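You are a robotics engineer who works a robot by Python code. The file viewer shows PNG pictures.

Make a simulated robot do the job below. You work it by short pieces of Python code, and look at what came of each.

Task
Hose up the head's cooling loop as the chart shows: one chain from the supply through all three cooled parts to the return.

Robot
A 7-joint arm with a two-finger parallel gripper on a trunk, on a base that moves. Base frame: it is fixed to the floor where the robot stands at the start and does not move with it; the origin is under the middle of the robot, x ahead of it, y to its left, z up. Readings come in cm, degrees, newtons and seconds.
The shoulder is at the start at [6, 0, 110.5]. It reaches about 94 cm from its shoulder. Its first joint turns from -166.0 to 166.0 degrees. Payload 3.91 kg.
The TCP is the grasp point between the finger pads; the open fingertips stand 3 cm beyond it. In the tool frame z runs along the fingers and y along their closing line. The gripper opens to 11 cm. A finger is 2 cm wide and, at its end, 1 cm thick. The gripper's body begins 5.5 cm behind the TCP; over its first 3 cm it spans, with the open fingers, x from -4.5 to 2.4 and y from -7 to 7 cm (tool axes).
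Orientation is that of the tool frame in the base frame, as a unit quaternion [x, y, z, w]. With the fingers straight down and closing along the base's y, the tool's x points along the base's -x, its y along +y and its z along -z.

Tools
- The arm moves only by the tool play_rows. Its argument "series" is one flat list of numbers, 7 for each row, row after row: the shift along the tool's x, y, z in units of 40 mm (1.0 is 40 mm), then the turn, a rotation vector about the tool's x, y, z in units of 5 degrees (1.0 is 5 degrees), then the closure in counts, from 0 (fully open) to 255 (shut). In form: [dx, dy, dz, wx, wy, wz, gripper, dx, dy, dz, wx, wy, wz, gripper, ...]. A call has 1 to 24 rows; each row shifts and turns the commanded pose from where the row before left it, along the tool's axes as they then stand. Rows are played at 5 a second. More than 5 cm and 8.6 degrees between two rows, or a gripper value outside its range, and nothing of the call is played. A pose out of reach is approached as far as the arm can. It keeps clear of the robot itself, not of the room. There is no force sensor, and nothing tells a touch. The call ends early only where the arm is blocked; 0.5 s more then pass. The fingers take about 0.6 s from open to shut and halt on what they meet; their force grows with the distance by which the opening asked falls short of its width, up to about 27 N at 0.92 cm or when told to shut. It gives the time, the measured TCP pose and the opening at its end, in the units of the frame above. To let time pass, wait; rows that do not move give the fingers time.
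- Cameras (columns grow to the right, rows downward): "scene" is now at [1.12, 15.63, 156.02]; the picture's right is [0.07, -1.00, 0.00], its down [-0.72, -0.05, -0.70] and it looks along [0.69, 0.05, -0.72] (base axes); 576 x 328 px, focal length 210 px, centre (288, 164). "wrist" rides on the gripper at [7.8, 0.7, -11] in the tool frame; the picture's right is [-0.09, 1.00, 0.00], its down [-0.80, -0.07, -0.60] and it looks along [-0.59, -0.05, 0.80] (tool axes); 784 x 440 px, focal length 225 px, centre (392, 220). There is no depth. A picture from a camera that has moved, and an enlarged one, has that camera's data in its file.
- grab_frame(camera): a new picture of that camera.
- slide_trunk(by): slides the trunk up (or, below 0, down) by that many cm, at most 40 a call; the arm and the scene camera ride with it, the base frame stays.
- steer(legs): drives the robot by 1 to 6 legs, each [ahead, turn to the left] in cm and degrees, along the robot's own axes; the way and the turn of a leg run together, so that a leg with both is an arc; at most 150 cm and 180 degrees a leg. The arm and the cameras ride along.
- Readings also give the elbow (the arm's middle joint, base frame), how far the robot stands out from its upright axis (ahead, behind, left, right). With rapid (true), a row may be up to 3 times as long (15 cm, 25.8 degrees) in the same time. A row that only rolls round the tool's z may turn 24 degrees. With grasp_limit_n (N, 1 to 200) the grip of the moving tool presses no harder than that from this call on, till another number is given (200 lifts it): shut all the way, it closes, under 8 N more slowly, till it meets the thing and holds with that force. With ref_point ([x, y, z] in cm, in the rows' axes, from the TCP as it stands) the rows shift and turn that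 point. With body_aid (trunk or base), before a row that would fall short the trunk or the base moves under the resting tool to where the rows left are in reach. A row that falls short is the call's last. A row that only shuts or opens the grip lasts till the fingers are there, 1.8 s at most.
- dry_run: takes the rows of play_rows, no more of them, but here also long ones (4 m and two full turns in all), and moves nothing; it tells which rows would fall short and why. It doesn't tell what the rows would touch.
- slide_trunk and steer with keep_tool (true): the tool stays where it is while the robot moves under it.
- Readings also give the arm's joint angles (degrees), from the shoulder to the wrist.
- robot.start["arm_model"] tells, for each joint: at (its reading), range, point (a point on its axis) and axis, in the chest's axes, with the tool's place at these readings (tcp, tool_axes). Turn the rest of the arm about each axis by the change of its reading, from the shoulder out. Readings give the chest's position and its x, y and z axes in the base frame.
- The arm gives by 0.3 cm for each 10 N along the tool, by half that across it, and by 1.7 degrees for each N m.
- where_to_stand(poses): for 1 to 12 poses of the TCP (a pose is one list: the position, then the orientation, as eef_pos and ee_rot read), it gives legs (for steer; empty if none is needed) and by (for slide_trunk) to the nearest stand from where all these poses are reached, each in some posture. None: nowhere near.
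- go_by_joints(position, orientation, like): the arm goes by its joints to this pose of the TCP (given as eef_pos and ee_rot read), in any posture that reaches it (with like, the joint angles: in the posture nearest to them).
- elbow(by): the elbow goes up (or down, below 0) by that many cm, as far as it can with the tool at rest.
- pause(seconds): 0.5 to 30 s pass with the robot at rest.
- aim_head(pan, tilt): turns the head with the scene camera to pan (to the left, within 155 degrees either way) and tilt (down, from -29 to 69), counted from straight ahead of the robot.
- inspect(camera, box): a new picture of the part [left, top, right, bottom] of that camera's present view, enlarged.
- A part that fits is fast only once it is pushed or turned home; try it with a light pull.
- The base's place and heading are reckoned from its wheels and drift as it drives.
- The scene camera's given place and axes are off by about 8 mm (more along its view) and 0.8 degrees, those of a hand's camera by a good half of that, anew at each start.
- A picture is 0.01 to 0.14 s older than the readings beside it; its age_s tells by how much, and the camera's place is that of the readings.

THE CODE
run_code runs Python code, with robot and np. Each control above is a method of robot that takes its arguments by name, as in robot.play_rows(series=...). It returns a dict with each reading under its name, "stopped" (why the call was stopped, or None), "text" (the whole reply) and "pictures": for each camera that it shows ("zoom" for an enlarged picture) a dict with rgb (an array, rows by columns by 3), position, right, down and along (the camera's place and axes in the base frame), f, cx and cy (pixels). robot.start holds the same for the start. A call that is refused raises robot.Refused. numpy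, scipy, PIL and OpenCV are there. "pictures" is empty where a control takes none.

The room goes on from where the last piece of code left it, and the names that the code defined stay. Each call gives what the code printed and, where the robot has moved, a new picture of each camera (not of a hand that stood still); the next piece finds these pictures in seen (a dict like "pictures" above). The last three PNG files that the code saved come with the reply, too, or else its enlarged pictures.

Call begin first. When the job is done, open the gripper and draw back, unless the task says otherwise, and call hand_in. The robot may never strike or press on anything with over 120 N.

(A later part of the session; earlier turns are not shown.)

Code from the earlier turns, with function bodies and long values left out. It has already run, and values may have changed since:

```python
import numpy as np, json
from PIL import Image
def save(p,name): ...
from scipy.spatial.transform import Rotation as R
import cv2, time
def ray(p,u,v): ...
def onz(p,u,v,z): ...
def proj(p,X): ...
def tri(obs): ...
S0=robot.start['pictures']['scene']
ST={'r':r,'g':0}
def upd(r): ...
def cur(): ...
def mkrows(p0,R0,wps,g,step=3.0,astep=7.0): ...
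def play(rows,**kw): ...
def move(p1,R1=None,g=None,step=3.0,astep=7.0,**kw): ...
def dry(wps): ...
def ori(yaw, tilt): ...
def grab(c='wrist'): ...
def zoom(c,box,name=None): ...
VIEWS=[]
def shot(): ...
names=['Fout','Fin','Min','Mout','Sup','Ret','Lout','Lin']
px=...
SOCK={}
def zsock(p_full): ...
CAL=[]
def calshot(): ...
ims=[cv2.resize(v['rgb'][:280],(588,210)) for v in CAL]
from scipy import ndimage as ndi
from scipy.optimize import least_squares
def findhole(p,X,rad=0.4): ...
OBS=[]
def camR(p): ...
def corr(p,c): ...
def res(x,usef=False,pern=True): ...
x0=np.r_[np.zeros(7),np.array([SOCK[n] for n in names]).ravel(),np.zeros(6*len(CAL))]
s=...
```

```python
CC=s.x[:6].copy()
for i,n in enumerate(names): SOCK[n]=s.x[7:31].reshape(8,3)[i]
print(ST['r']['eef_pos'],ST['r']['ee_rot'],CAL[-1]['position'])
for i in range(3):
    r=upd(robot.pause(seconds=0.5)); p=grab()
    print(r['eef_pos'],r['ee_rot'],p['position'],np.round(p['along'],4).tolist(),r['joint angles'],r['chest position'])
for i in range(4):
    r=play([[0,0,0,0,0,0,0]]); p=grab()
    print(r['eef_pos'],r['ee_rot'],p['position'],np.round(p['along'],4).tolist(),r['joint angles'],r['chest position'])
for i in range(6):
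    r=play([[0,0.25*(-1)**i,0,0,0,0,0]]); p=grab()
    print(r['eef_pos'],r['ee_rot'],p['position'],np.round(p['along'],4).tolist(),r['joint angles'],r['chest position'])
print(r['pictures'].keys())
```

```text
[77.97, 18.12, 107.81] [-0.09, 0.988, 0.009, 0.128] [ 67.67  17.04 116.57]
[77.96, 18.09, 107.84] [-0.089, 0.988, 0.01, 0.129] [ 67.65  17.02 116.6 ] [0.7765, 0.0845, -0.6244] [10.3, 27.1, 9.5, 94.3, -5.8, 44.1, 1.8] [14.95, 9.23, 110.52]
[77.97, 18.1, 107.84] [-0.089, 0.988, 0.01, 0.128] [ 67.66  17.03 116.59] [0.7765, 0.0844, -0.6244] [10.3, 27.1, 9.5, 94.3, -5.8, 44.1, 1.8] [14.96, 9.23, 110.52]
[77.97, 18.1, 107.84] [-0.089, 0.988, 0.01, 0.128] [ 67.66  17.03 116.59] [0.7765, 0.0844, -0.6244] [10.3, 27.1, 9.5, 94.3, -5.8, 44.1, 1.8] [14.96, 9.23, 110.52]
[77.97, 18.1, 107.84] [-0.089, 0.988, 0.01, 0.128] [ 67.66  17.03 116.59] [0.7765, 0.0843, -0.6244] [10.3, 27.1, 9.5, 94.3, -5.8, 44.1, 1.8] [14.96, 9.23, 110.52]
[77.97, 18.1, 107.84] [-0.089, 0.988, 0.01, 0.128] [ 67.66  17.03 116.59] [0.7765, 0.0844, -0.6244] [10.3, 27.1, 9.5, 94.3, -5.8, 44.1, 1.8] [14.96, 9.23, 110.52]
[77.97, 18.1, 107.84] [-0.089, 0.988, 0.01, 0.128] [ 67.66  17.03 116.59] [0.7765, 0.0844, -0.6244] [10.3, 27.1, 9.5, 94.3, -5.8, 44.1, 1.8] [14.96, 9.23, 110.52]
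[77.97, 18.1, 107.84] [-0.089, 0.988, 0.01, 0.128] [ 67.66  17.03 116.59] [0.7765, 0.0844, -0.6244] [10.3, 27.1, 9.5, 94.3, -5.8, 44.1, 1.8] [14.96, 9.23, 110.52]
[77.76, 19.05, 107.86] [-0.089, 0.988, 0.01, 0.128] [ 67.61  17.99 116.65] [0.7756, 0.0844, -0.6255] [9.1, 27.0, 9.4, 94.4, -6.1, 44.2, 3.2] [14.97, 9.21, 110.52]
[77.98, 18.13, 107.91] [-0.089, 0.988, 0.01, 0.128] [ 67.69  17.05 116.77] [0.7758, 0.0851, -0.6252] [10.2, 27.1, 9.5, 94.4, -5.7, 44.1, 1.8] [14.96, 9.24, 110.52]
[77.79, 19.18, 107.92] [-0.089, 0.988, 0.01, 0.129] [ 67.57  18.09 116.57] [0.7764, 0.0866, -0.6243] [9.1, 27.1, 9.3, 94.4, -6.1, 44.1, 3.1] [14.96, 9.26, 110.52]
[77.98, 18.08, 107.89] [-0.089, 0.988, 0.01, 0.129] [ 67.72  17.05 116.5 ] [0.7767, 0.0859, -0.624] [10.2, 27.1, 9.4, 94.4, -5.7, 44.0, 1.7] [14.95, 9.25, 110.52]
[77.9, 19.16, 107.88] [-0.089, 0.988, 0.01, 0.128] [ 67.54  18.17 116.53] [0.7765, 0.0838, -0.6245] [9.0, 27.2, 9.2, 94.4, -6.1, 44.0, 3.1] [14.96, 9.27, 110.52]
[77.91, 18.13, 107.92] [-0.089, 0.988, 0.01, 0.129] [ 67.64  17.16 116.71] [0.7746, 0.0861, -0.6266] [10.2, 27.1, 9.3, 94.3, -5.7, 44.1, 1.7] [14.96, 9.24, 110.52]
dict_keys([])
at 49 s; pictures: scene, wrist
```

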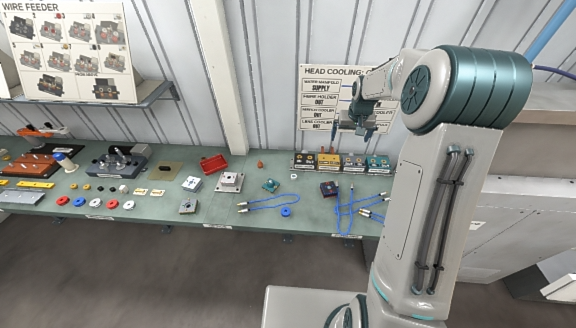

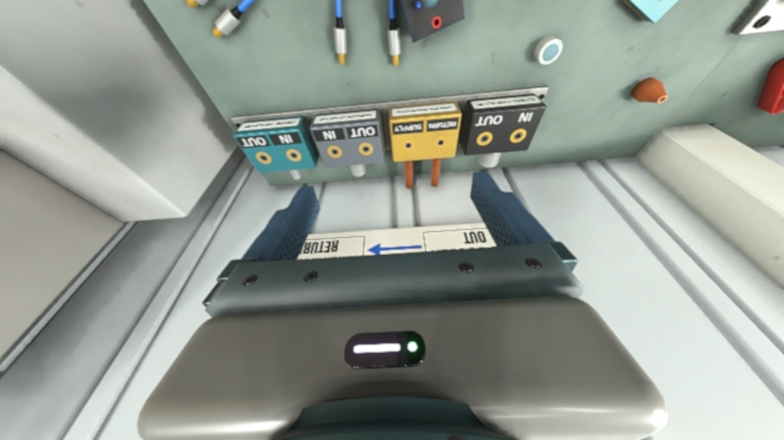

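```python
Ms=[R.from_quat(v['rot']).inv()*R.from_matrix(camR(v)) for v in CAL]
M0=R.concatenate(Ms).mean(); t0=np.mean([R.from_quat(v['rot']).inv().apply(v['position']-v['tcp']) for v in CAL],0)
def fuse(z,tcp,rot,c):
    Rt=R.from_quat(rot)
    pos=0.75*(np.array(tcp)+Rt.apply(t0))+0.25*np.array(z['position'])
    M=R.concatenate([Rt*M0,R.from_matrix(camR(z))]).mean().as_matrix()
    q=dict(z); q['position']=pos; q['right'],q['down'],q['along']=M.T
    return corr(q,c)
FZ=[fuse(z,CAL[k]['tcp'],CAL[k]['rot'],np.zeros(6)) for k,n,z,uv in OBS]
def socks(y):
    o=np.array([y[0],y[1],y[2]]); d=np.array([-np.sin(np.radians(y[3])),np.cos(np.radians(y[3])),0])
    return np.array([o+d*((i//2)*y[4]+(i%2)*y[5]) for i in range(8)])
def res2(x):
    c=x[:6]; P=socks(x[6:12]); E=x[12:].reshape(-1,6); out=[]
    for (k,n,z,uv),fz in zip(OBS,FZ):
        out+=list((proj(corr(corr(fz,E[k]),c),P[names.index(n)])-uv)/0.4)
    out+=list(c[:3]/0.4)+list(c[3:6]/0.4)
    out+=list((E[:,:3]/0.04).ravel())+list((E[:,3:]/0.08).ravel())
    return np.array(out)
s2=least_squares(res2,np.r_[CC,90.36,-0.3,87.3,10.2,11.15,4.78,np.zeros(6*len(CAL))])
print(s2.cost,np.sqrt(np.mean(s2.fun[:2*len(OBS)]**2))*.4,s2.x[:12]); print(s2.x[12:].reshape(-1,6))
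print(np.sqrt(np.diag(np.linalg.inv(s2.jac.T@s2.jac)))[:12])
CC=s2.x[:6].copy(); SY=s2.x[6:12].copy()
for n,P in zip(names,socks(SY)): SOCK[n]=P; print(n,P)
CT=t0+M0.apply(CC[:3]); CM=M0*R.from_rotvec(np.radians(CC[3:])); print('cam in tool',CT,CM.as_matrix().T)
def fix(z):
    q=fuse(z,ST['r']['eef_pos'],ST['r']['ee_rot'],CC); q['tcp']=np.array(ST['r']['eef_pos']); q['rot']=np.array(ST['r']['ee_rot']); return q
def W(): return fix(grab())
def WZ(box,name=None): return fix(zoom('wrist',box,name))
def WZat(X,w=130,name=None):
    u,v=proj(W(),X); h=w*440/784
    l=int(np.clip(u-w/2,0,784-w)); t=int(np.clip(v-h/2,0,440-h))
    return WZ([l,t,l+w,t+h],name)
def intool(z):
    q=dict(z); q['position']=CT; q['right'],q['down'],q['along']=CM.as_matrix().T; return q
AM=robot.start['arm_model']
def fk(q,chest=None):
    r=ST['r']; cp=np.array(r['chest position']) if chest is None else chest; CA=np.array(r['chest axes']).T
    T=np.eye(4); pts=[]
    for i in range(7):
        a=np.array(AM['axis'][i]);a=a/np.linalg.norm(a);p=np.array(AM['point'][i])
        pts.append(T[:3,:3]@p+T[:3,3])
        Ri=R.from_rotvec(a*np.radians(q[i]-AM['at'][i])).as_matrix()
        Ti=np.eye(4);Ti[:3,:3]=Ri;Ti[:3,3]=p-Ri@p; T=T@Ti
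    tcp=T[:3,:3]@np.array(AM['tcp'])+T[:3,3]; ax=T[:3,:3]@np.array(AM['tool_axes']).T
    return cp+CA@tcp, R.from_matrix(CA@ax), np.array([cp+CA@p for p in pts])
LIM=np.array(AM['range'])
def ik(pos,rot,q0=None,chest=None,w=0.01):
    q0=np.array(ST['r']['joint angles'] if q0 is None else q0,float)
    def f(q):
        p,Rr,_=fk(q,chest); return np.r_[p-pos,np.degrees((Rr.inv()*rot).as_rotvec())*.5,w*q[2]]
    s=least_squares(f,np.clip(q0,LIM[:,0]+3.1,LIM[:,1]-3.1),bounds=(LIM[:,0]+3,LIM[:,1]-3))
    return s.x,np.linalg.norm(s.fun[:6]),fk(s.x,chest)[2][3]
print(fk(ST['r']['joint angles'])[0],ST['r']['eef_pos'])
```

```text
11.206955401691081 0.1457603893754251 [-0.04  0.05 -0.24  0.13 -0.08  0.1  90.3  -0.32 87.11 10.16 11.16  4.78]
[[ 0.01 -0.03  0.01  0.04  0.01  0.03]
 [ 0.    0.01 -0.03  0.01  0.08 -0.01]
 [ 0.02  0.01  0.   -0.02  0.01 -0.03]
 [-0.    0.03 -0.04 -0.03 -0.01 -0.03]
 [-0.03 -0.    0.02 -0.01 -0.05 -0.02]
 [ 0.   -0.01  0.01  0.03  0.02 -0.02]
 [-0.   -0.01 -0.01  0.01 -0.05  0.06]
 [ 0.01  0.    0.02 -0.03 -0.01  0.03]]
[0.04 0.06 0.08 0.07 0.09 0.07 0.05 0.06 0.07 0.11 0.03 0.01]
Fout [90.3  -0.32 87.11]
Fin [89.46  4.38 87.11]
Min [88.33 10.66 87.11]
Mout [87.49 15.37 87.11]
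Sup [86.36 21.65 87.11]
Ret [85.52 26.36 87.11]
Lout [84.39 32.64 87.11]
Lin [83.55 37.35 87.11]
cam in tool [  7.88   0.68 -11.29] [[-0.09  1.   -0.  ]
 [-0.8  -0.07 -0.59]
 [-0.59 -0.05  0.81]]
[ 78.04  18.08 108.04] [77.91, 18.13, 107.92]
at 49 s; pictures: none, as the robot has not moved
```

```python
move([74,8,98],ori(10,0))
Wa=W(); Za=WZat([75,9,82],330,'a.png')
move([73,12,96],ori(80,0))
Wb=W(); Zb=WZat([73,10,82],480,'b.png')
```

```text
at [74.    8.01 97.98] err [ 0.    0.01 -0.02] aerr 0.55 open 11.0 q [19.9, 35.2, 8.8, 97.6, -6.4, 47.4, -7.2]
at [73.08 12.17 95.98] err [ 0.08  0.17 -0.02] aerr 0.32 open 11.0 q [27.0, 38.3, 24.7, 100.1, -21.3, 46.4, -61.4]
at 53 s; pictures: scene, wrist, a.png, b.png
```

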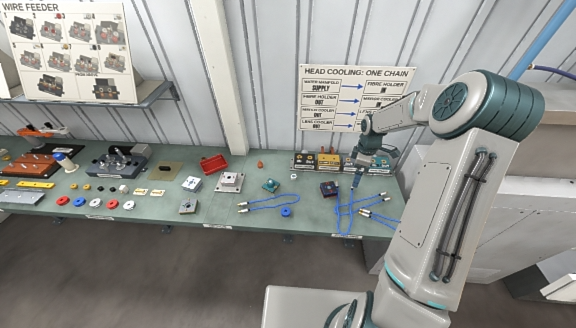

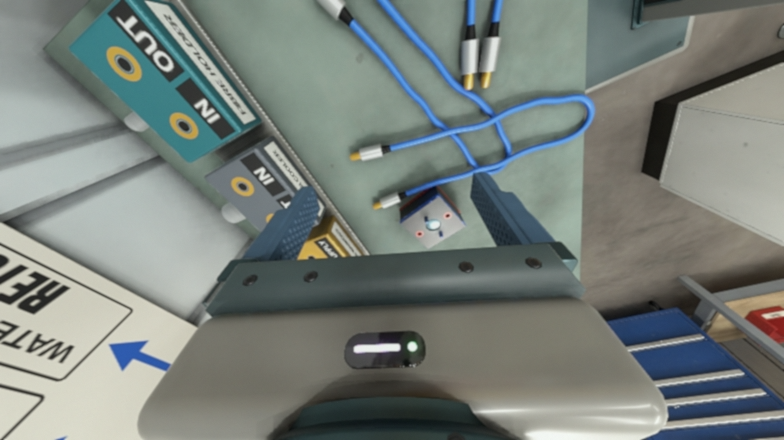

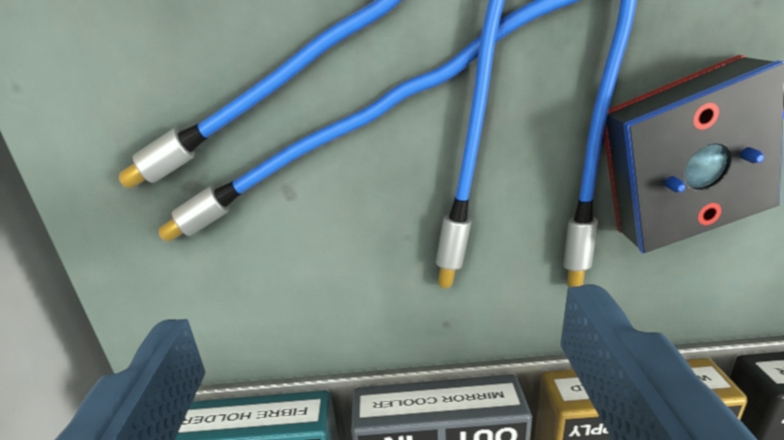

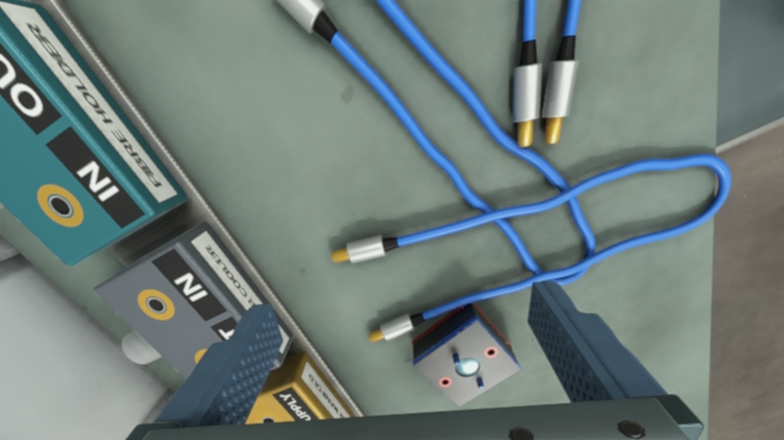

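```python
print('mark',tri([(Za,289,192),(Zb,347,94)]),tri([(Za,446,325),(Zb,302,271)]))
print('B1 relief end',tri([(Za,461,200),(Zb,397,242)]),'tip',tri([(Za,446,281),(Zb,337,256)]))
print('B2 relief end',tri([(Za,585,201),(Zb,423,317)]))
print('C2 relief end',tri([(Za,236,189),(Zb,333,37)]))
print('cube red',tri([(Za,706,116),(Zb,491,352)]),tri([(Za,709,214),(Zb,445,382)]))
print('cube corners',[onz(Za,*q,84.9) for q in [(625,124),(642,251),(782,62)]])
Zc=WZat([64.7,5.8,82],130,'a.png')
Zd=WZat([77.5,11,82],130,'b.png')
```

```text
mark (array([73.9 ,  3.83, 82.16]), [0.06, 0.06]) (array([80.29, 12.52, 82.81]), [0.07, 0.07])
B1 relief end (array([73.27, 12.05, 83.55]), [0.07, 0.07]) tip (array([77.41, 11.99, 83.38]), [0.04, 0.04])
B2 relief end (array([72.87, 17.88, 83.55]), [0.08, 0.08])
C2 relief end (array([73.67,  1.5 , 83.17]), [0.08, 0.08])
cube red (array([68.69, 20.62, 85.87]), [0.04, 0.04]) (array([72.36, 22.41, 85.95]), [0.05, 0.05])
cube corners [array([69.32, 17.94, 84.9 ]), array([74.52, 20.66, 84.9 ]), array([66.74, 23.24, 84.9 ])]
at 53 s; pictures: a.png, b.png
```

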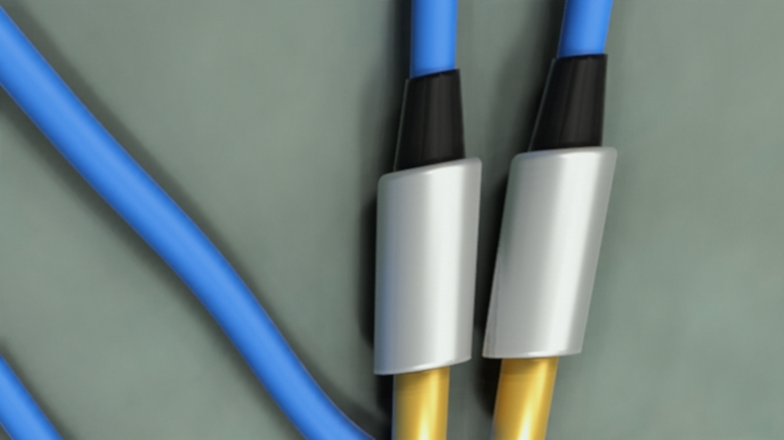

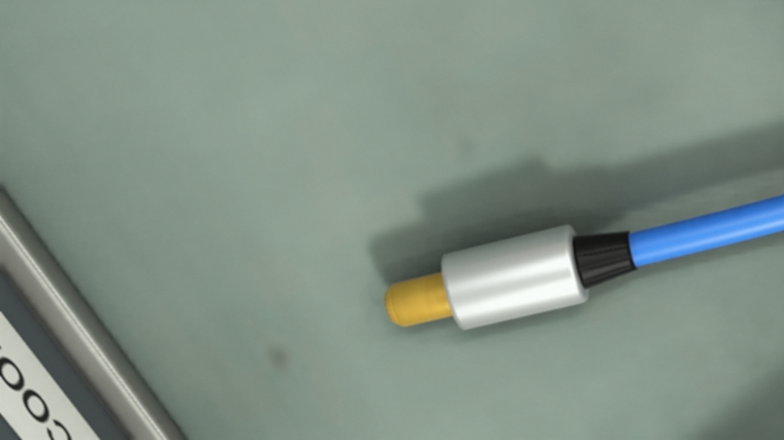

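```python
move([76,9,96],ori(-70,0))
Ze=WZat([77.5,12,83],130,'a.png')
move([73,10,93],ori(10,25))
Zf=WZat([77.0,12,83],130,'b.png')
```

```text
at [76.09  8.69 96.02] err [ 0.09 -0.31  0.02] aerr 0.46 open 11.0 q [4.2, 40.0, -11.7, 93.3, 10.3, 47.9, 60.7]
at [72.82 10.06 92.92] err [-0.18  0.06 -0.08] aerr 0.76 open 11.0 q [23.1, 33.1, 12.1, 119.4, -15.5, 3.3, 1.2]
at 61 s; pictures: scene, wrist, a.png, b.png
```

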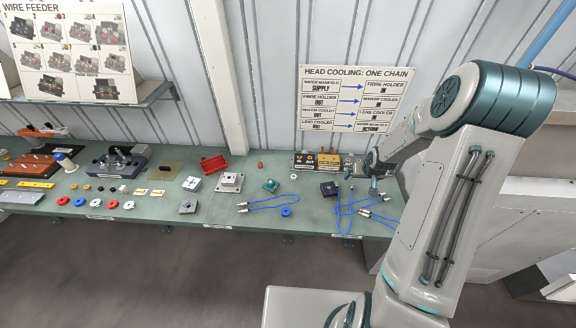

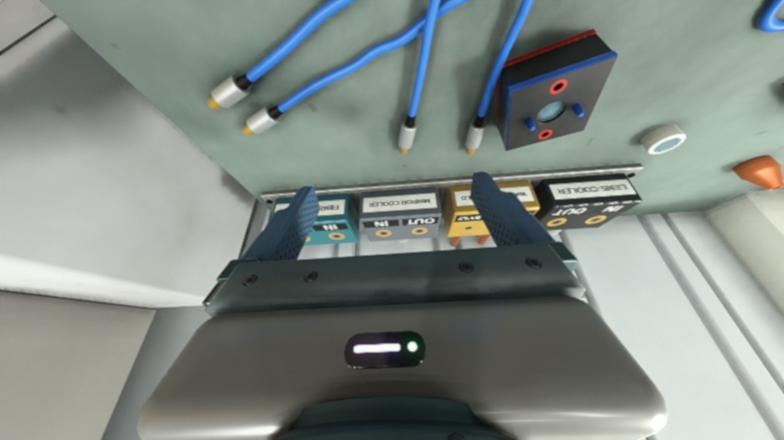

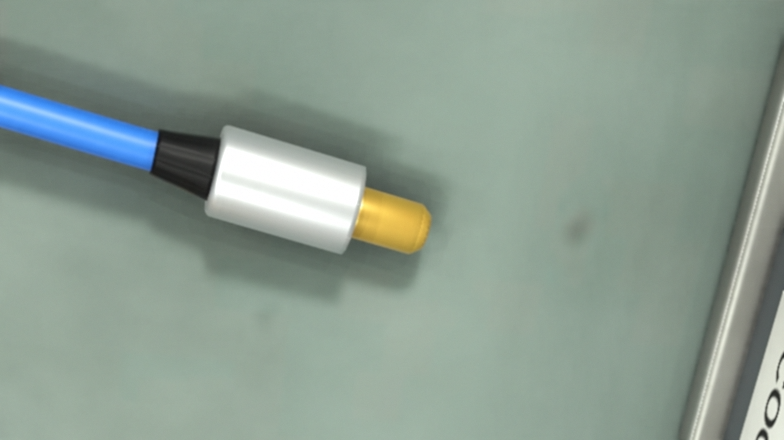

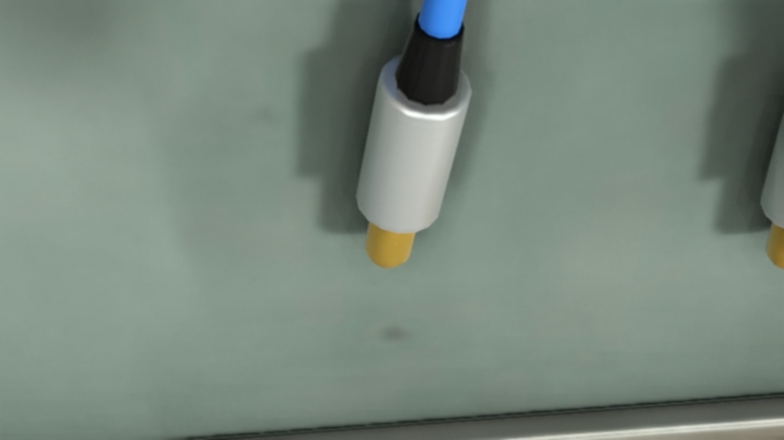

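```python
print('mark',tri([(Za,446,325),(Zd,278,357),(Ze,578,229),(Zf,394,334)]))
print('mark2',tri([(Zd,466,147),(Ze,263,319),(Zf,263,116)]))
print('relief end',tri([(Za,461,200),(Zd,632,250),(Ze,155,151),(Zf,441,22)]))
print('body back',tri([(Zd,580,264),(Ze,215,168),(Zf,427,88)]))
print('body front',tri([(Zd,453,292),(Ze,355,210),(Zf,398,202)]))
print('tip',tri([(Zd,392,306),(Ze,424,230),(Zf,388,250)]))
for z,X,w in [(Ze,[75.5,12,83.4],90),(Ze,[77,12,83.4],52),(Ze,[73,12,83.5],41)]:
    print(w*((np.array(X)-z['position'])@z['along'])/z['f'])
```

```text
mark (array([80.6 , 12.65, 82.12]), [0.04, 0.14, 0.09, 0.07])
mark2 (array([75.72,  9.86, 82.18]), [0.14, 0.1, 0.1])
relief end (array([73.32, 12.15, 82.95]), [0.08, 0.14, 0.08, 0.09])
body back (array([74.29, 12.15, 83.05]), [0.12, 0.1, 0.07])
body front (array([76.71, 12.1 , 82.82]), [0.12, 0.1, 0.08])
tip (array([77.93, 12.1 , 82.68]), [0.13, 0.13, 0.08])
1.4585045020174383
0.8510812606084903
0.6509675930302503
at 61 s; pictures: none, as the robot has not moved
```

```python
from scipy.spatial import ConvexHull
ZT=82.1
DIM=dict(lt=1.3,rt=0.4,lb=2.4,rb=0.7,lr=1.0,r1=0.5,r2=0.34)
def parts(D):
    return [[(D['lt'],D['rt']-0.12),(D['lt']-0.13,D['rt']),(0,D['rt'])],
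            [(0,D['rb']-0.05),(-0.05,D['rb']),(-D['lb']+0.05,D['rb']),(-D['lb'],D['rb']-0.05)],
            [(-D['lb'],D['r1']),(-D['lb']-D['lr'],D['r2'])]]
def basis(a):
    a=a/np.linalg.norm(a); t=np.array([0,1.,0]) if abs(a[1])<0.8 else np.array([0,0,1.])
    b=np.cross(a,t);b/=np.linalg.norm(b); return a,b,np.cross(a,b)
def projN(p,X):
    d=X-p['position']; z=d@p['along']
    return np.c_[p['cx']+p['f']*(d@p['right'])/z,p['cy']+p['f']*(d@p['down'])/z]
def radius_at(s,D):
    r=np.zeros_like(s)
    for pr in parts(D):
        ss=[q[0] for q in pr][::-1]; rr=[q[1] for q in pr][::-1]
        r=np.maximum(r,np.interp(s,ss,rr,left=0,right=0))
    return np.where(s<-D['lb']-D['lr'],0.3,r)
def outline(p,P,a,D):
    a,b,c=basis(a); S=[]
    ph=np.linspace(0,2*np.pi,48,endpoint=False)
    for k,pr in enumerate(parts(D)):
        idx=[(j,f) for j in range(len(pr)) for f in ph]
        X=np.array([P+a*pr[j][0]+pr[j][1]*(np.cos(f)*b+np.sin(f)*c) for j,f in idx])
        uv=projN(p,X); h=ConvexHull(uv).vertices
        for i0,i1 in zip(h,np.roll(h,-1)):
            e=uv[i1]-uv[i0]; L=np.linalg.norm(e)
            if L<1e-6: continue
            n=np.array([e[1],-e[0]])/L; m=max(1,int(np.linalg.norm(X[i1]-X[i0])/0.08))
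            for t in (np.arange(m)+.5)/m:
                Y=X[i0]*(1-t)+X[i1]*t
                d=p['position']-Y; d/=np.linalg.norm(d)
                Q=Y+np.linspace(0.03,4,60)[:,None]*d-P
                s_=Q@a; rr=np.linalg.norm(Q-s_[:,None]*a,axis=1)
                if np.any(rr<radius_at(s_,D)-0.02): continue
                S.append((k,idx[i0],idx[i1],t,n))
    return S,(b,c)
def spts(S,P,a,D,bc):
    a=a/np.linalg.norm(a); b=bc[0]-a*(bc[0]@a); b/=np.linalg.norm(b); c=np.cross(a,b); PR=parts(D)
    A=np.array([[PR[k][i0[0]][0],PR[k][i0[0]][1],i0[1],PR[k][i1[0]][0],PR[k][i1[0]][1],i1[1],t] for k,i0,i1,t,n in S])
    f=lambda s,r,f: P+s[:,None]*a+r[:,None]*(np.cos(f)[:,None]*b+np.sin(f)[:,None]*c)
    return f(A[:,0],A[:,1],A[:,2])*(1-A[:,6:7])+f(A[:,3],A[:,4],A[:,5])*A[:,6:7]
def fitplug(pics,P,a,prior=None,ranges=(25,12,6,4,3),dims=False,name=None,masks=None,shift=False):
    P=np.array(P,float);a=np.array(a,float);a/=np.linalg.norm(a); D=dict(DIM); keys=['lt','rt','lb','rb','lr','r1','r2']
    ims=[cv2.GaussianBlur(np.asarray(p['rgb']).astype(np.float32),(0,0),1.0) for p in pics]
    sh=np.zeros((len(pics),2))
    for rg in ranges:
        data=[]
        for ii,(p,im) in enumerate(zip(pics,ims)):
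            S,bc=outline(p,P,a,D); uv=projN(p,spts(S,P,a,D,bc))+sh[ii]; N=np.array([s[4] for s in S])
            ts=np.arange(-rg-1,rg+1.01,0.5); G=uv[:,None,:]+ts[None,:,None]*N[:,None,:]-0.5
            V=np.stack([ndi.map_coordinates(im[...,ch],[G[...,1],G[...,0]],order=1,mode='nearest') for ch in range(3)],-1)
            g=np.linalg.norm(V[:,4:]-V[:,:-4],axis=2); tt=ts[2:-2]
            j=(np.minimum(g,60+0.2*g)*np.exp(-0.5*(tt/(rg*0.9))**2)).argmax(1); st=g[np.arange(len(j)),j]
            ok=(st>14)&(uv[:,0]>2)&(uv[:,0]<im.shape[1]-2)&(uv[:,1]>2)&(uv[:,1]<im.shape[0]-2)
            if masks is not None and masks[ii] is not None:
                ok&=~masks[ii][np.clip(uv[:,1].astype(int),0,im.shape[0]-1),np.clip(uv[:,0].astype(int),0,im.shape[1]-1)]
            S=[s for s,o in zip(S,ok) if o]
            data.append((p,S,bc,(uv+tt[j][:,None]*N)[ok],N[ok]))
        _,b,c=basis(a)
        def unpack(x):
            a2=a+b*x[3]+c*x[4]; D2=dict(D)
            if dims:
                for i,k in enumerate(keys): D2[k]=D[k]+x[5+i]
            return P+x[:3],a2/np.linalg.norm(a2),D2,(x[12:].reshape(-1,2) if shift else sh)
        def f(x):
            P2,a2,D2,s2=unpack(x); out=[]
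            for ii,(p,S,bc,T,N) in enumerate(data):
                e=((projN(p,spts(S,P2,a2,D2,bc))+s2[ii]-T)*N).sum(1); sc=max(0.7,rg/5)
                out.append(np.sign(e)*np.sqrt(np.log1p((e/sc)**2))*0.5)
            if prior is not None: out.append(prior(P2,a2))
            out.append(x[5:12]*1.0); out.append(x[12:]/4.0)
            return np.concatenate(out)
        s=least_squares(f,np.r_[np.zeros(12),sh.ravel()],x_scale=np.r_[[0.1]*3,[0.03]*2,[0.05]*7,np.ones(sh.size)])
        P,a,D,sh=unpack(s.x)
    if name:
        outs=[]
        for ii,(p,S,bc,T,N) in enumerate(data):
            im=np.ascontiguousarray(p['rgb']).copy()
            for u,v in projN(p,spts(S,P,a,D,bc))+sh[ii]: cv2.circle(im,(int(u),int(v)),1,(255,0,0),-1)
            outs.append(im)
        Image.fromarray(np.vstack(outs)).save(name)
    return P,a,D
P,a,D=fitplug([Zd,Ze,Zf],[76.71,12.1,82.82],[1,0,0],dims=True,shift=True,name='a.png',ranges=(15,10,6,4,3,3))
print(P,a,{k:round(v,3) for k,v in D.items()})
```

```text
[76.66 12.11 82.86] [ 1.   -0.02 -0.05] {'lt': np.float64(1.25), 'rt': np.float64(0.391), 'lb': np.float64(2.389), 'rb': np.float64(0.688), 'lr': np.float64(0.987), 'r1': np.float64(0.458), 'r2': np.float64(0.33)}
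at 61 s; pictures: a.png
```

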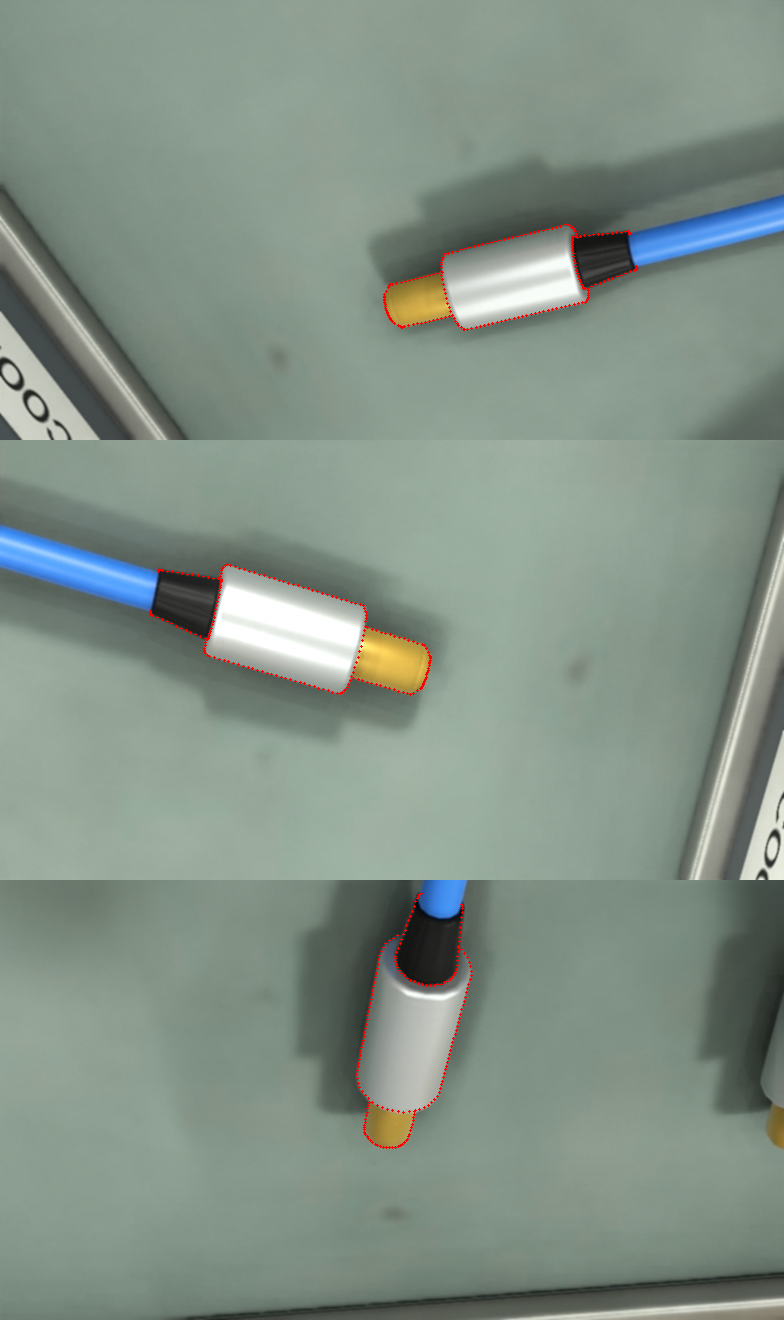

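```python
DIM.update(lt=1.25,rt=0.395,lb=2.4,rb=0.693,lr=1.0,r1=0.46,r2=0.33)
move([62,32,106],ori(100,0),g=0)
r=play([[0,0,0,0,0,0,222]]); ST['g']=222; print(r['opening'])
F1=WZ([325,155,455,228],'a.png')
S=grab('scene'); u,v=proj(S,cur()[0]); print(u,v)
FS=zoom('scene',[u-48,v-34,u+48,v+20],'b.png')
T=intool(F1)
for pt in [(1,.7,3),(-1,.7,3),(1,-.7,3),(-1,-.7,3),(1,1.7,3),(1,-1.7,3),(1,.7,0),(1,-.7,0)]: print(pt,proj(T,pt))
```

```text
at [ 62.17  32.14 106.17] err [0.17 0.14 0.17] aerr 0.48 open 11.0 q [22.6, 28.2, 50.8, 107.2, -25.9, 57.2, -49.8]
1.41
303.93311281142616 161.19768316816433
(1, 0.7, 3) [459.85 134.07]
(-1, 0.7, 3) [470.56 282.24]
(1, -0.7, 3) [338.57 144.15]
(-1, -0.7, 3) [357.75 290.95]
(1, 1.7, 3) [547.19 126.81]
(1, -1.7, 3) [252.65 151.29]
(1, 0.7, 0) [470.12 270.37]
(1, -0.7, 0) [326.64 281.52]
at 65 s; pictures: scene, wrist, a.png, b.png
```

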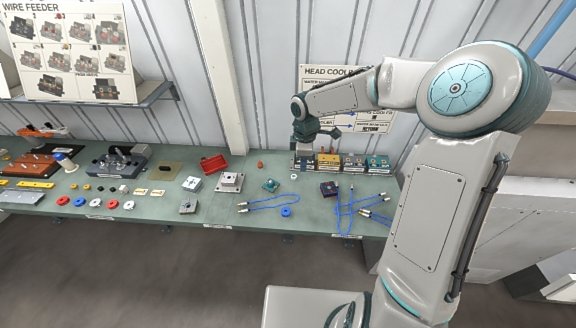

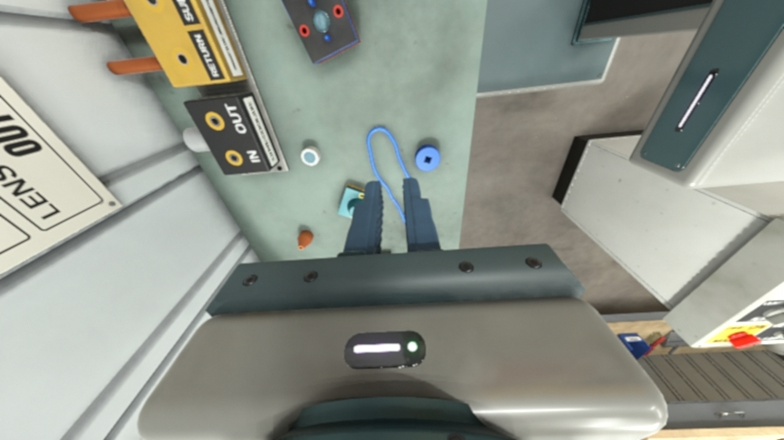

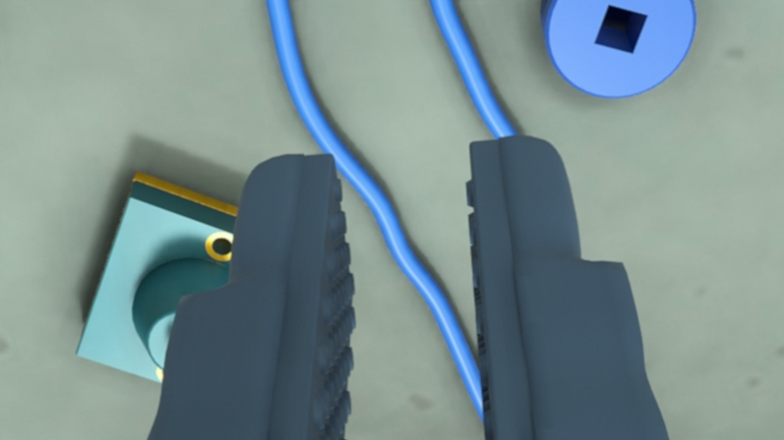

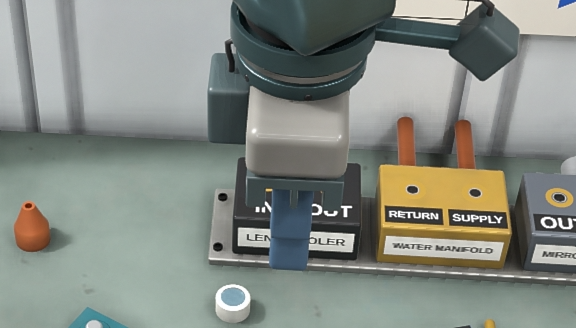

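```python
def grasp_pose(P,a,th=45,s=-1.65,clear=0.12):
    a=np.array([a[0],a[1],0.]);a/=np.linalg.norm(a); t=np.radians(th); up=np.array([0,0,1.])
    z=np.cos(t)*a-np.sin(t)*up; x=np.sin(t)*a+np.cos(t)*up; Rg=R.from_matrix(np.array([x,np.cross(z,x),z]).T)
    c=np.array(P,float)+a*s; c[2]=ZT+clear
    return c-Rg.apply([-1,0,3]),Rg
def cnt(op): return int(round(255*(1-op/11.0)))
PB1,aB1=P.copy(),a.copy()
pg,Rg=grasp_pose(PB1,aB1); print(pg,Rg.as_quat())
for q0 in [[20,30,20,110,-40,30,-130],[20,30,-20,110,40,30,130],[20,30,0,110,-90,10,-90],[20,30,0,110,90,10,90]]:
    print(ik(pg,Rg,q0))
print(dry([(pg+[-4,0,16],ori(150,-20)),(pg+[0,0,12],Rg),(pg,Rg)]))
print(dry([(pg+[-4,0,16],ori(150,-20)),(pg+[0,0,12],Rg),(pg,Rg),(pg+[0,0,15],Rg),(pg+[0,0,15],Rg*R.from_euler('z',90,degrees=True)),(SOCK['Fin']+[-2,0,10],ori(10,45)),(SOCK['Fin']+[-2,0,3],ori(10,45))]))
```

```text
[73.6  12.16 85.05] [ 0.92 -0.01  0.38  0.  ]
(array([  -1.41,   47.42,  -10.28,  126.15,   -1.63,  -37.79, -169.  ]), np.float64(0.003029835914486818), array([ 50.77,  16.16, 133.53]))
(array([ 15.89,  47.29,   9.09, 126.15,   9.9 , -38.79, 169.  ]), np.float64(0.002787393948225932), array([ 51.2 ,   8.26, 133.59]))
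(array([  30.57,   50.78,   25.75,  126.13, -161.  ,   41.91,  -29.76]), np.float64(0.02302666790567093), array([ 51.1 ,   1.23, 131.95]))
(array([-25.71,  56.12, -38.11, 126.14, 161.  ,  41.93,  45.72]), np.float64(0.027877008221255738), array([ 48.89,  28.24, 129.27]))
every row is in reach
every row is in reach
at 65 s; pictures: scene, wrist
```

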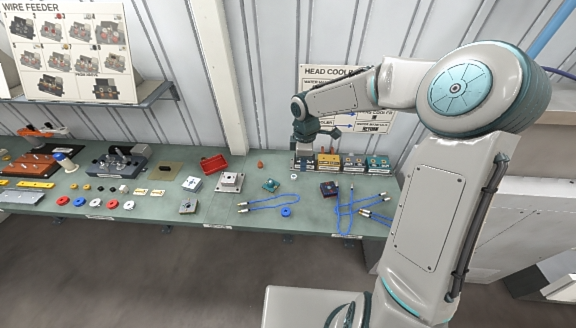

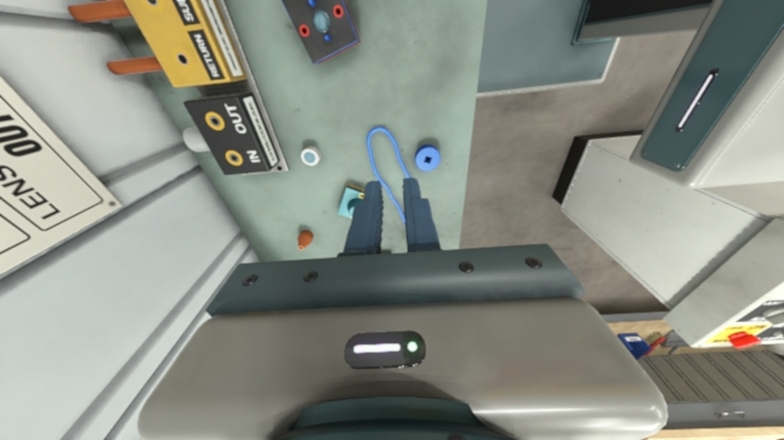

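```python
def goto(p1,R1=None,g=None,n=2,tol=0.07,**kw):
    r=move(p1,R1,g,**kw)
    if R1 is None: return r
    for i in range(n):
        p,Rr=cur()
        if r['stopped'] or (np.linalg.norm(p-p1)<tol*1.5 and np.degrees((Rr.inv()*R1).magnitude())<0.3): break
        r=move(p1,R1,**kw)
    return r
move(pg+[-4,0,16],ori(150,-20),g=cnt(3.2))
move(pg+[0,0,12],Rg)
goto(pg+[0,0,3],Rg)
Z=WZat(PB1-aB1*1.0,130)
tabprior=lambda P,a: np.array([(P[2]-1.2*a[2]-(ZT+0.72))/0.1,a[2]/0.05])
P,a,_=fitplug([Z],PB1,aB1,prior=tabprior,name='a.png'); print(P,a)
```

```text
at [ 69.55  11.93 100.9 ] err [-0.05 -0.23 -0.15] aerr 0.10 open 3.23 q [42.6, 29.0, 47.4, 118.2, -58.7, 39.9, -94.8]
at [73.66 12.19 97.04] err [ 0.06  0.03 -0.01] aerr 0.52 open 3.23 q [44.2, 35.8, 43.3, 128.9, -139.5, 31.5, -49.6]
at [73.45 12.2  88.14] err [-0.15  0.04  0.09] aerr 0.37 open 3.23 q [43.1, 52.0, 41.1, 127.7, -151.4, 43.9, -46.8]
at [73.73 12.22 88.  ] err [ 0.13  0.06 -0.05] aerr 0.31 open 3.23 q [43.0, 52.2, 41.0, 127.3, -151.4, 43.7, -46.9]
at [73.63 12.12 88.01] err [ 0.03 -0.04 -0.04] aerr 0.56 open 3.23 q [43.4, 52.1, 41.1, 127.5, -151.3, 43.6, -46.5]
[76.75 12.08 82.77] [ 1.   -0.02 -0.05]
at 71 s; pictures: scene, wrist, a.png
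```

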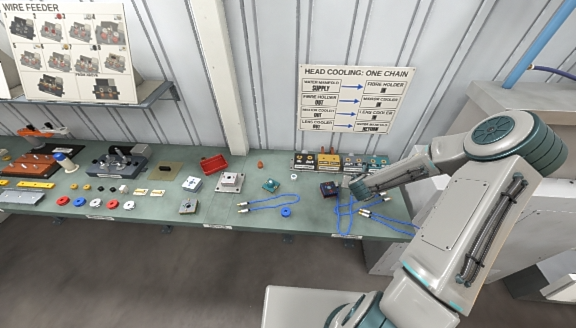

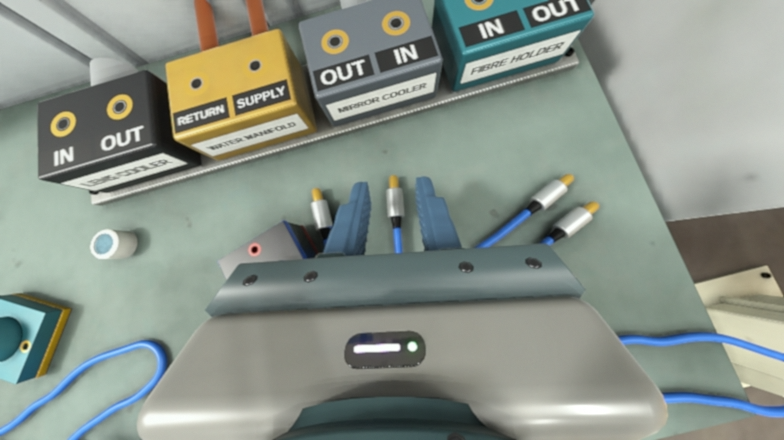

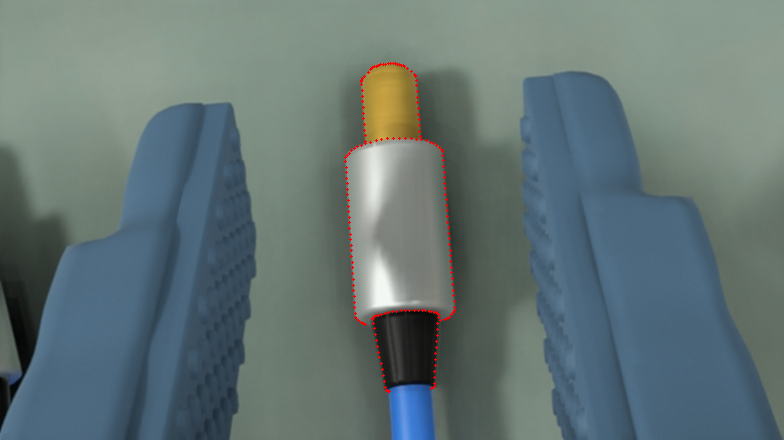

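```python
CMD={'p':cur()[0],'R':cur()[1]}
def sync(): CMD['p'],CMD['R']=cur()
def go(wps,g=None,step=3.0,astep=7.0,quiet=False,**kw):
    if g is not None: ST['g']=g
    wps=[(np.array(p,float),Rr) for p,Rr in wps]
    r=play(mkrows(CMD['p'],CMD['R'],wps,ST['g'],step,astep),**kw)
    CMD['p'],CMD['R']=wps[-1]
    p,Rr=cur()
    if not quiet or r['stopped']: print('at',p,'err',p-CMD['p'],'aerr',np.degrees((Rr*CMD['R'].inv()).as_rotvec()),'open',r['opening'],'q',r['joint angles'])
    if r['stopped']:
        sync(); raise RuntimeError('stopped '+str(r['stopped']))
    return r
def to(p,Rr=None,**kw): return go([(p,CMD['R'] if Rr is None else Rr)],**kw)
def by(d,**kw): return to(CMD['p']+np.array(d,float),**kw)
def grip(g,**kw):
    ST['g']=g; r=play([[0,0,0,0,0,0,g]],**kw); print('opening',r['opening']); return r
def inhand(P0,a0,prior=None,name='a.png',box=(325,140,455,213),**kw):
    Z=WZ(box); P,a,_=fitplug([intool(Z)],P0,a0,prior=prior,name=name,**kw); return P,a,Z
def w2t(P,a):
    p,Rr=cur(); return Rr.inv().apply(P-p),Rr.inv().apply(a)
def t2w(P,a):
    p,Rr=cur(); return Rr.apply(P)+p,Rr.apply(a)
PB1=0.5*(PB1+P)
pg,Rg=grasp_pose(PB1,aB1)
to(pg+[0,0,1.0],Rg,step=1.0)
to(pg,Rg,step=0.5)
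Pt,at=w2t(PB1,aB1); print('expected',Pt,at)
P,a,Z=inhand(Pt,at); print('free fit',P,a,t2w(P,a))
S=grab('scene'); u,v=proj(S,cur()[0]); FS=zoom('scene',[u-48,v-27,u+48,v+27],'b.png')
```

```text
at [73.6  12.09 86.1 ] err [-0.04 -0.06  0.05] aerr [-0.28 -0.03 -0.15] open 3.23 q [42.4, 55.3, 40.0, 126.7, -153.3, 46.0, -46.1]
at [73.55 12.11 85.09] err [-0.09 -0.04  0.04] aerr [-0.18 -0.03 -0.11] open 3.23 q [42.2, 56.8, 39.5, 126.2, -154.3, 46.9, -45.8]
expected [ 0.62 -0.05  3.84] [ 0.67 -0.    0.74]
free fit [0.53 0.07 3.74] [ 0.66 -0.    0.75] (array([76.57, 11.98, 82.82]), array([ 1.  , -0.01, -0.06]))
at 72 s; pictures: scene, wrist, a.png, b.png
```

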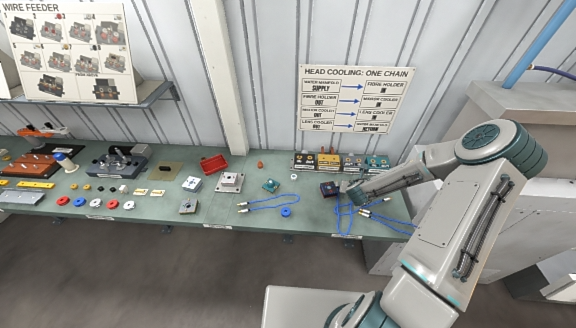

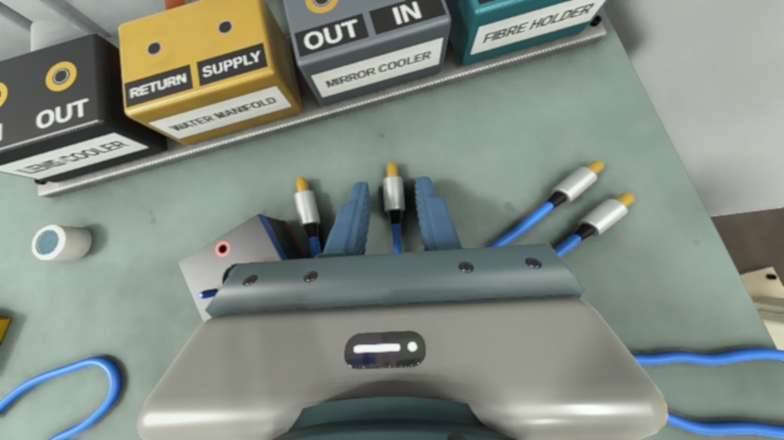

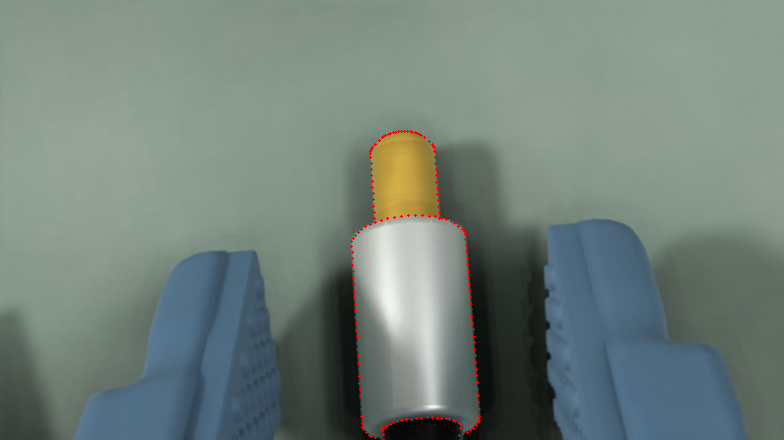

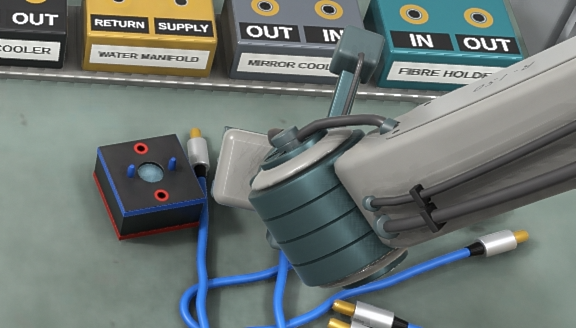

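```python
BOX=(325,150,455,223)
grip(cnt(1.8)); grip(255)
P1,a1,Z=inhand(P,a,box=BOX,name='a.png'); print(P1,a1)
by([0,0,4],step=1.0)
P2,a2,Z=inhand(P1,a1,box=BOX,name='b.png'); print(P2,a2)
```

```text
opening 1.83
opening 1.25
[0.54 0.03 3.75] [0.67 0.   0.74]
at [73.48 12.17 89.12] err [-0.16  0.02  0.07] aerr [-0.18 -0.03 -0.11] open 1.25 q [42.8, 49.9, 41.0, 128.0, -150.0, 42.8, -46.4]
[0.51 0.02 3.81] [0.68 0.   0.74]
at 75 s; pictures: scene, wrist, a.png, b.png
```

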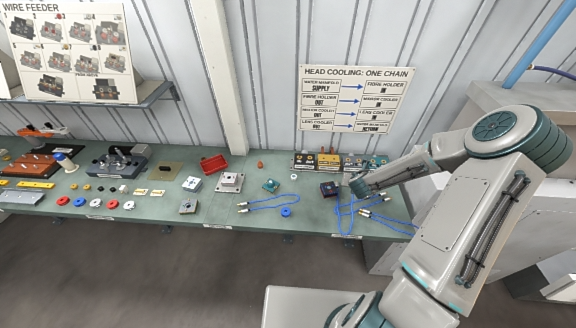

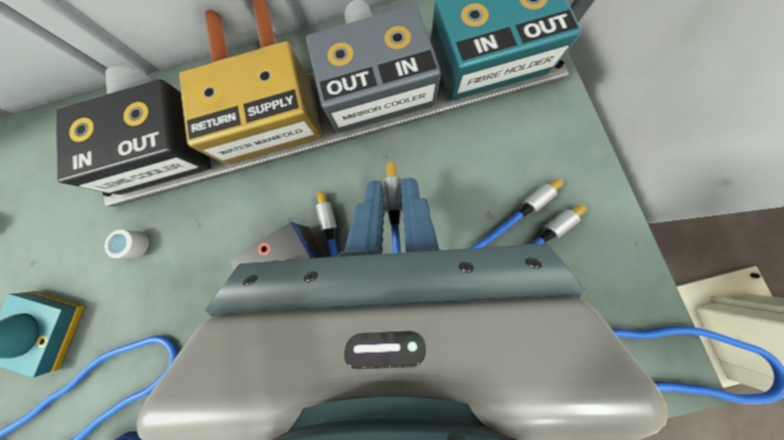

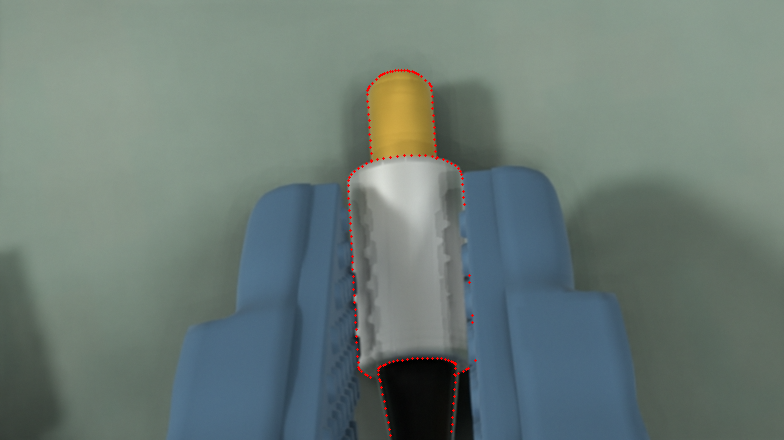

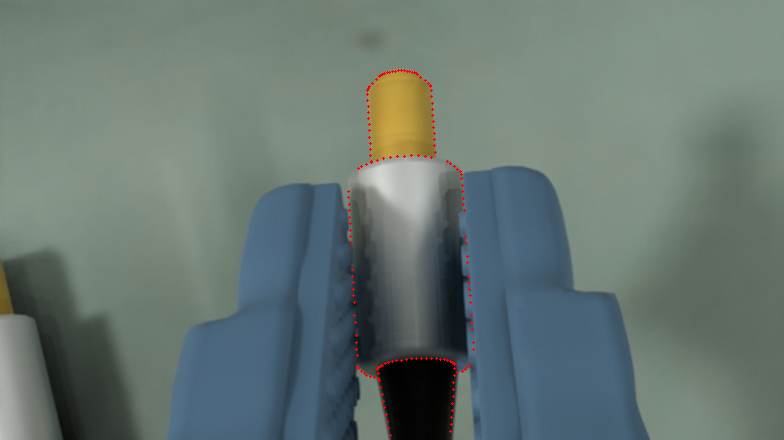

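```python
def SZ(X=None,w=200,name='b.png'):
    S=grab('scene'); u,v=proj(S,cur()[0] if X is None else X); h=w*328/576
    l=int(np.clip(u-w/2,0,576-w)); t=int(np.clip(v-h/2,0,328-h))
    return zoom('scene',[l,t,l+w,t+h],name)
HP,Ha=P1.copy(),a1.copy()
to([72,10,99],step=2.0)
SZ([72,14,88],150,'a.png')
Rm=CMD['R']*R.from_euler('z',90,degrees=True)
to([72,8,100],Rm,astep=6)
SZ([72,14,88],150,'b.png')
```

```text
at [71.76  9.93 98.89] err [-0.24 -0.07 -0.11] aerr [-0.13 -0.03 -0.21] open 1.25 q [49.6, 31.2, 45.1, 132.2, -141.6, 28.5, -48.5]
at [ 71.87   8.15 100.21] err [-0.13  0.15  0.21] aerr [-0.33  0.03 -0.14] open 1.25 q [70.0, 46.2, 70.0, 131.8, -126.9, 40.4, 13.2]
at 81 s; pictures: scene, wrist, a.png, b.png
```

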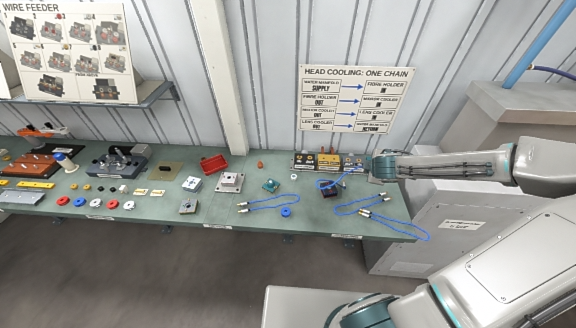

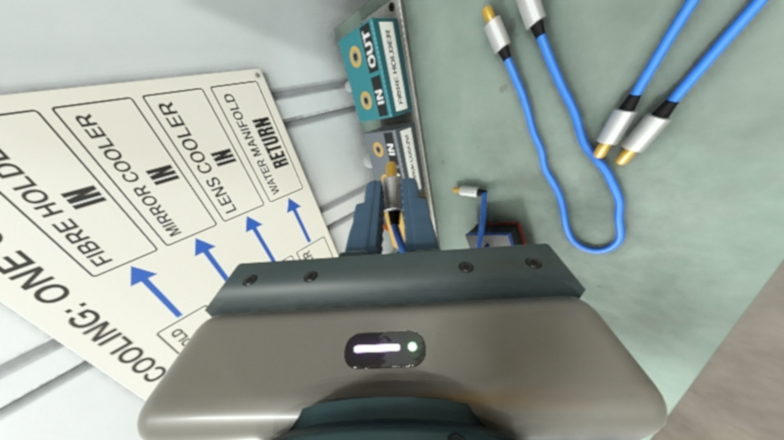

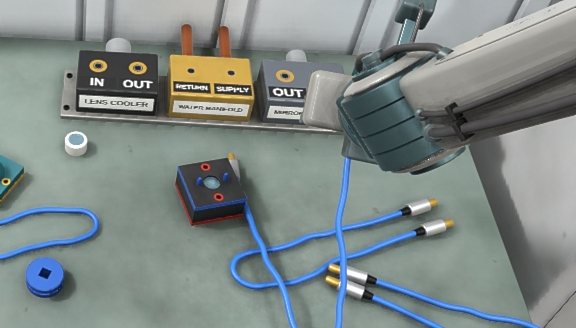

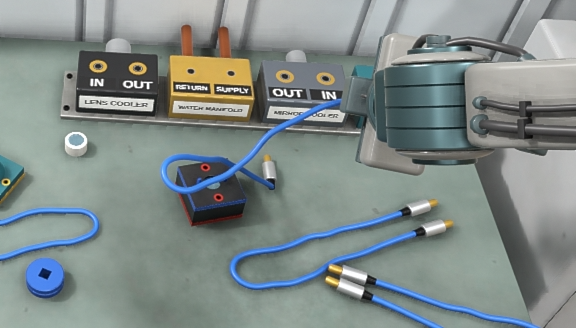

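```python
print(ST['r']['elbow'])
S1=grab('scene')
print('steel box front-left top',tri([(S0,407,78),(S1,503,139)]))
print('cab top back-left',tri([(S0,354,118),(S1,404,147)]))
r=upd(robot.elbow(by=15)); print(r['text'])
```

```text
[38.43, -12.5, 135.63]
steel box front-left top (array([ 55.16,  -9.27, 131.49]), [2.16, 2.16])
cab top back-left (array([106.5 , -13.56,  86.28]), [2.05, 2.05])
time: 82.0
eef_pos: [71.91, 8.19, 100.0]
ee_rot: [-0.649, 0.658, -0.275, 0.266]
opening: 1.25
joint angles: [43.7, 25.9, 34.3, 131.8, -152.2, 22.0, 53.2]
elbow: [38.3, 1.77, 143.5]
out of reach, approached as far as the arm can: row 1
trunk travel left (down, up): [-55.0, 6.0]
robot x, y, heading: [14.75, 9.07, 10.7]
stands out: [59.2, 25.3, 25.8, 25.8]
chest position: [14.95, 9.19, 110.52]
chest axes: [[0.9822, 0.1878, -0.0001], [-0.1878, 0.9822, -0.0005], [0.0, 0.0005, 1.0]]
head pan, tilt: [3.9, 46.1]
at 82 s; pictures: scene, wrist
```

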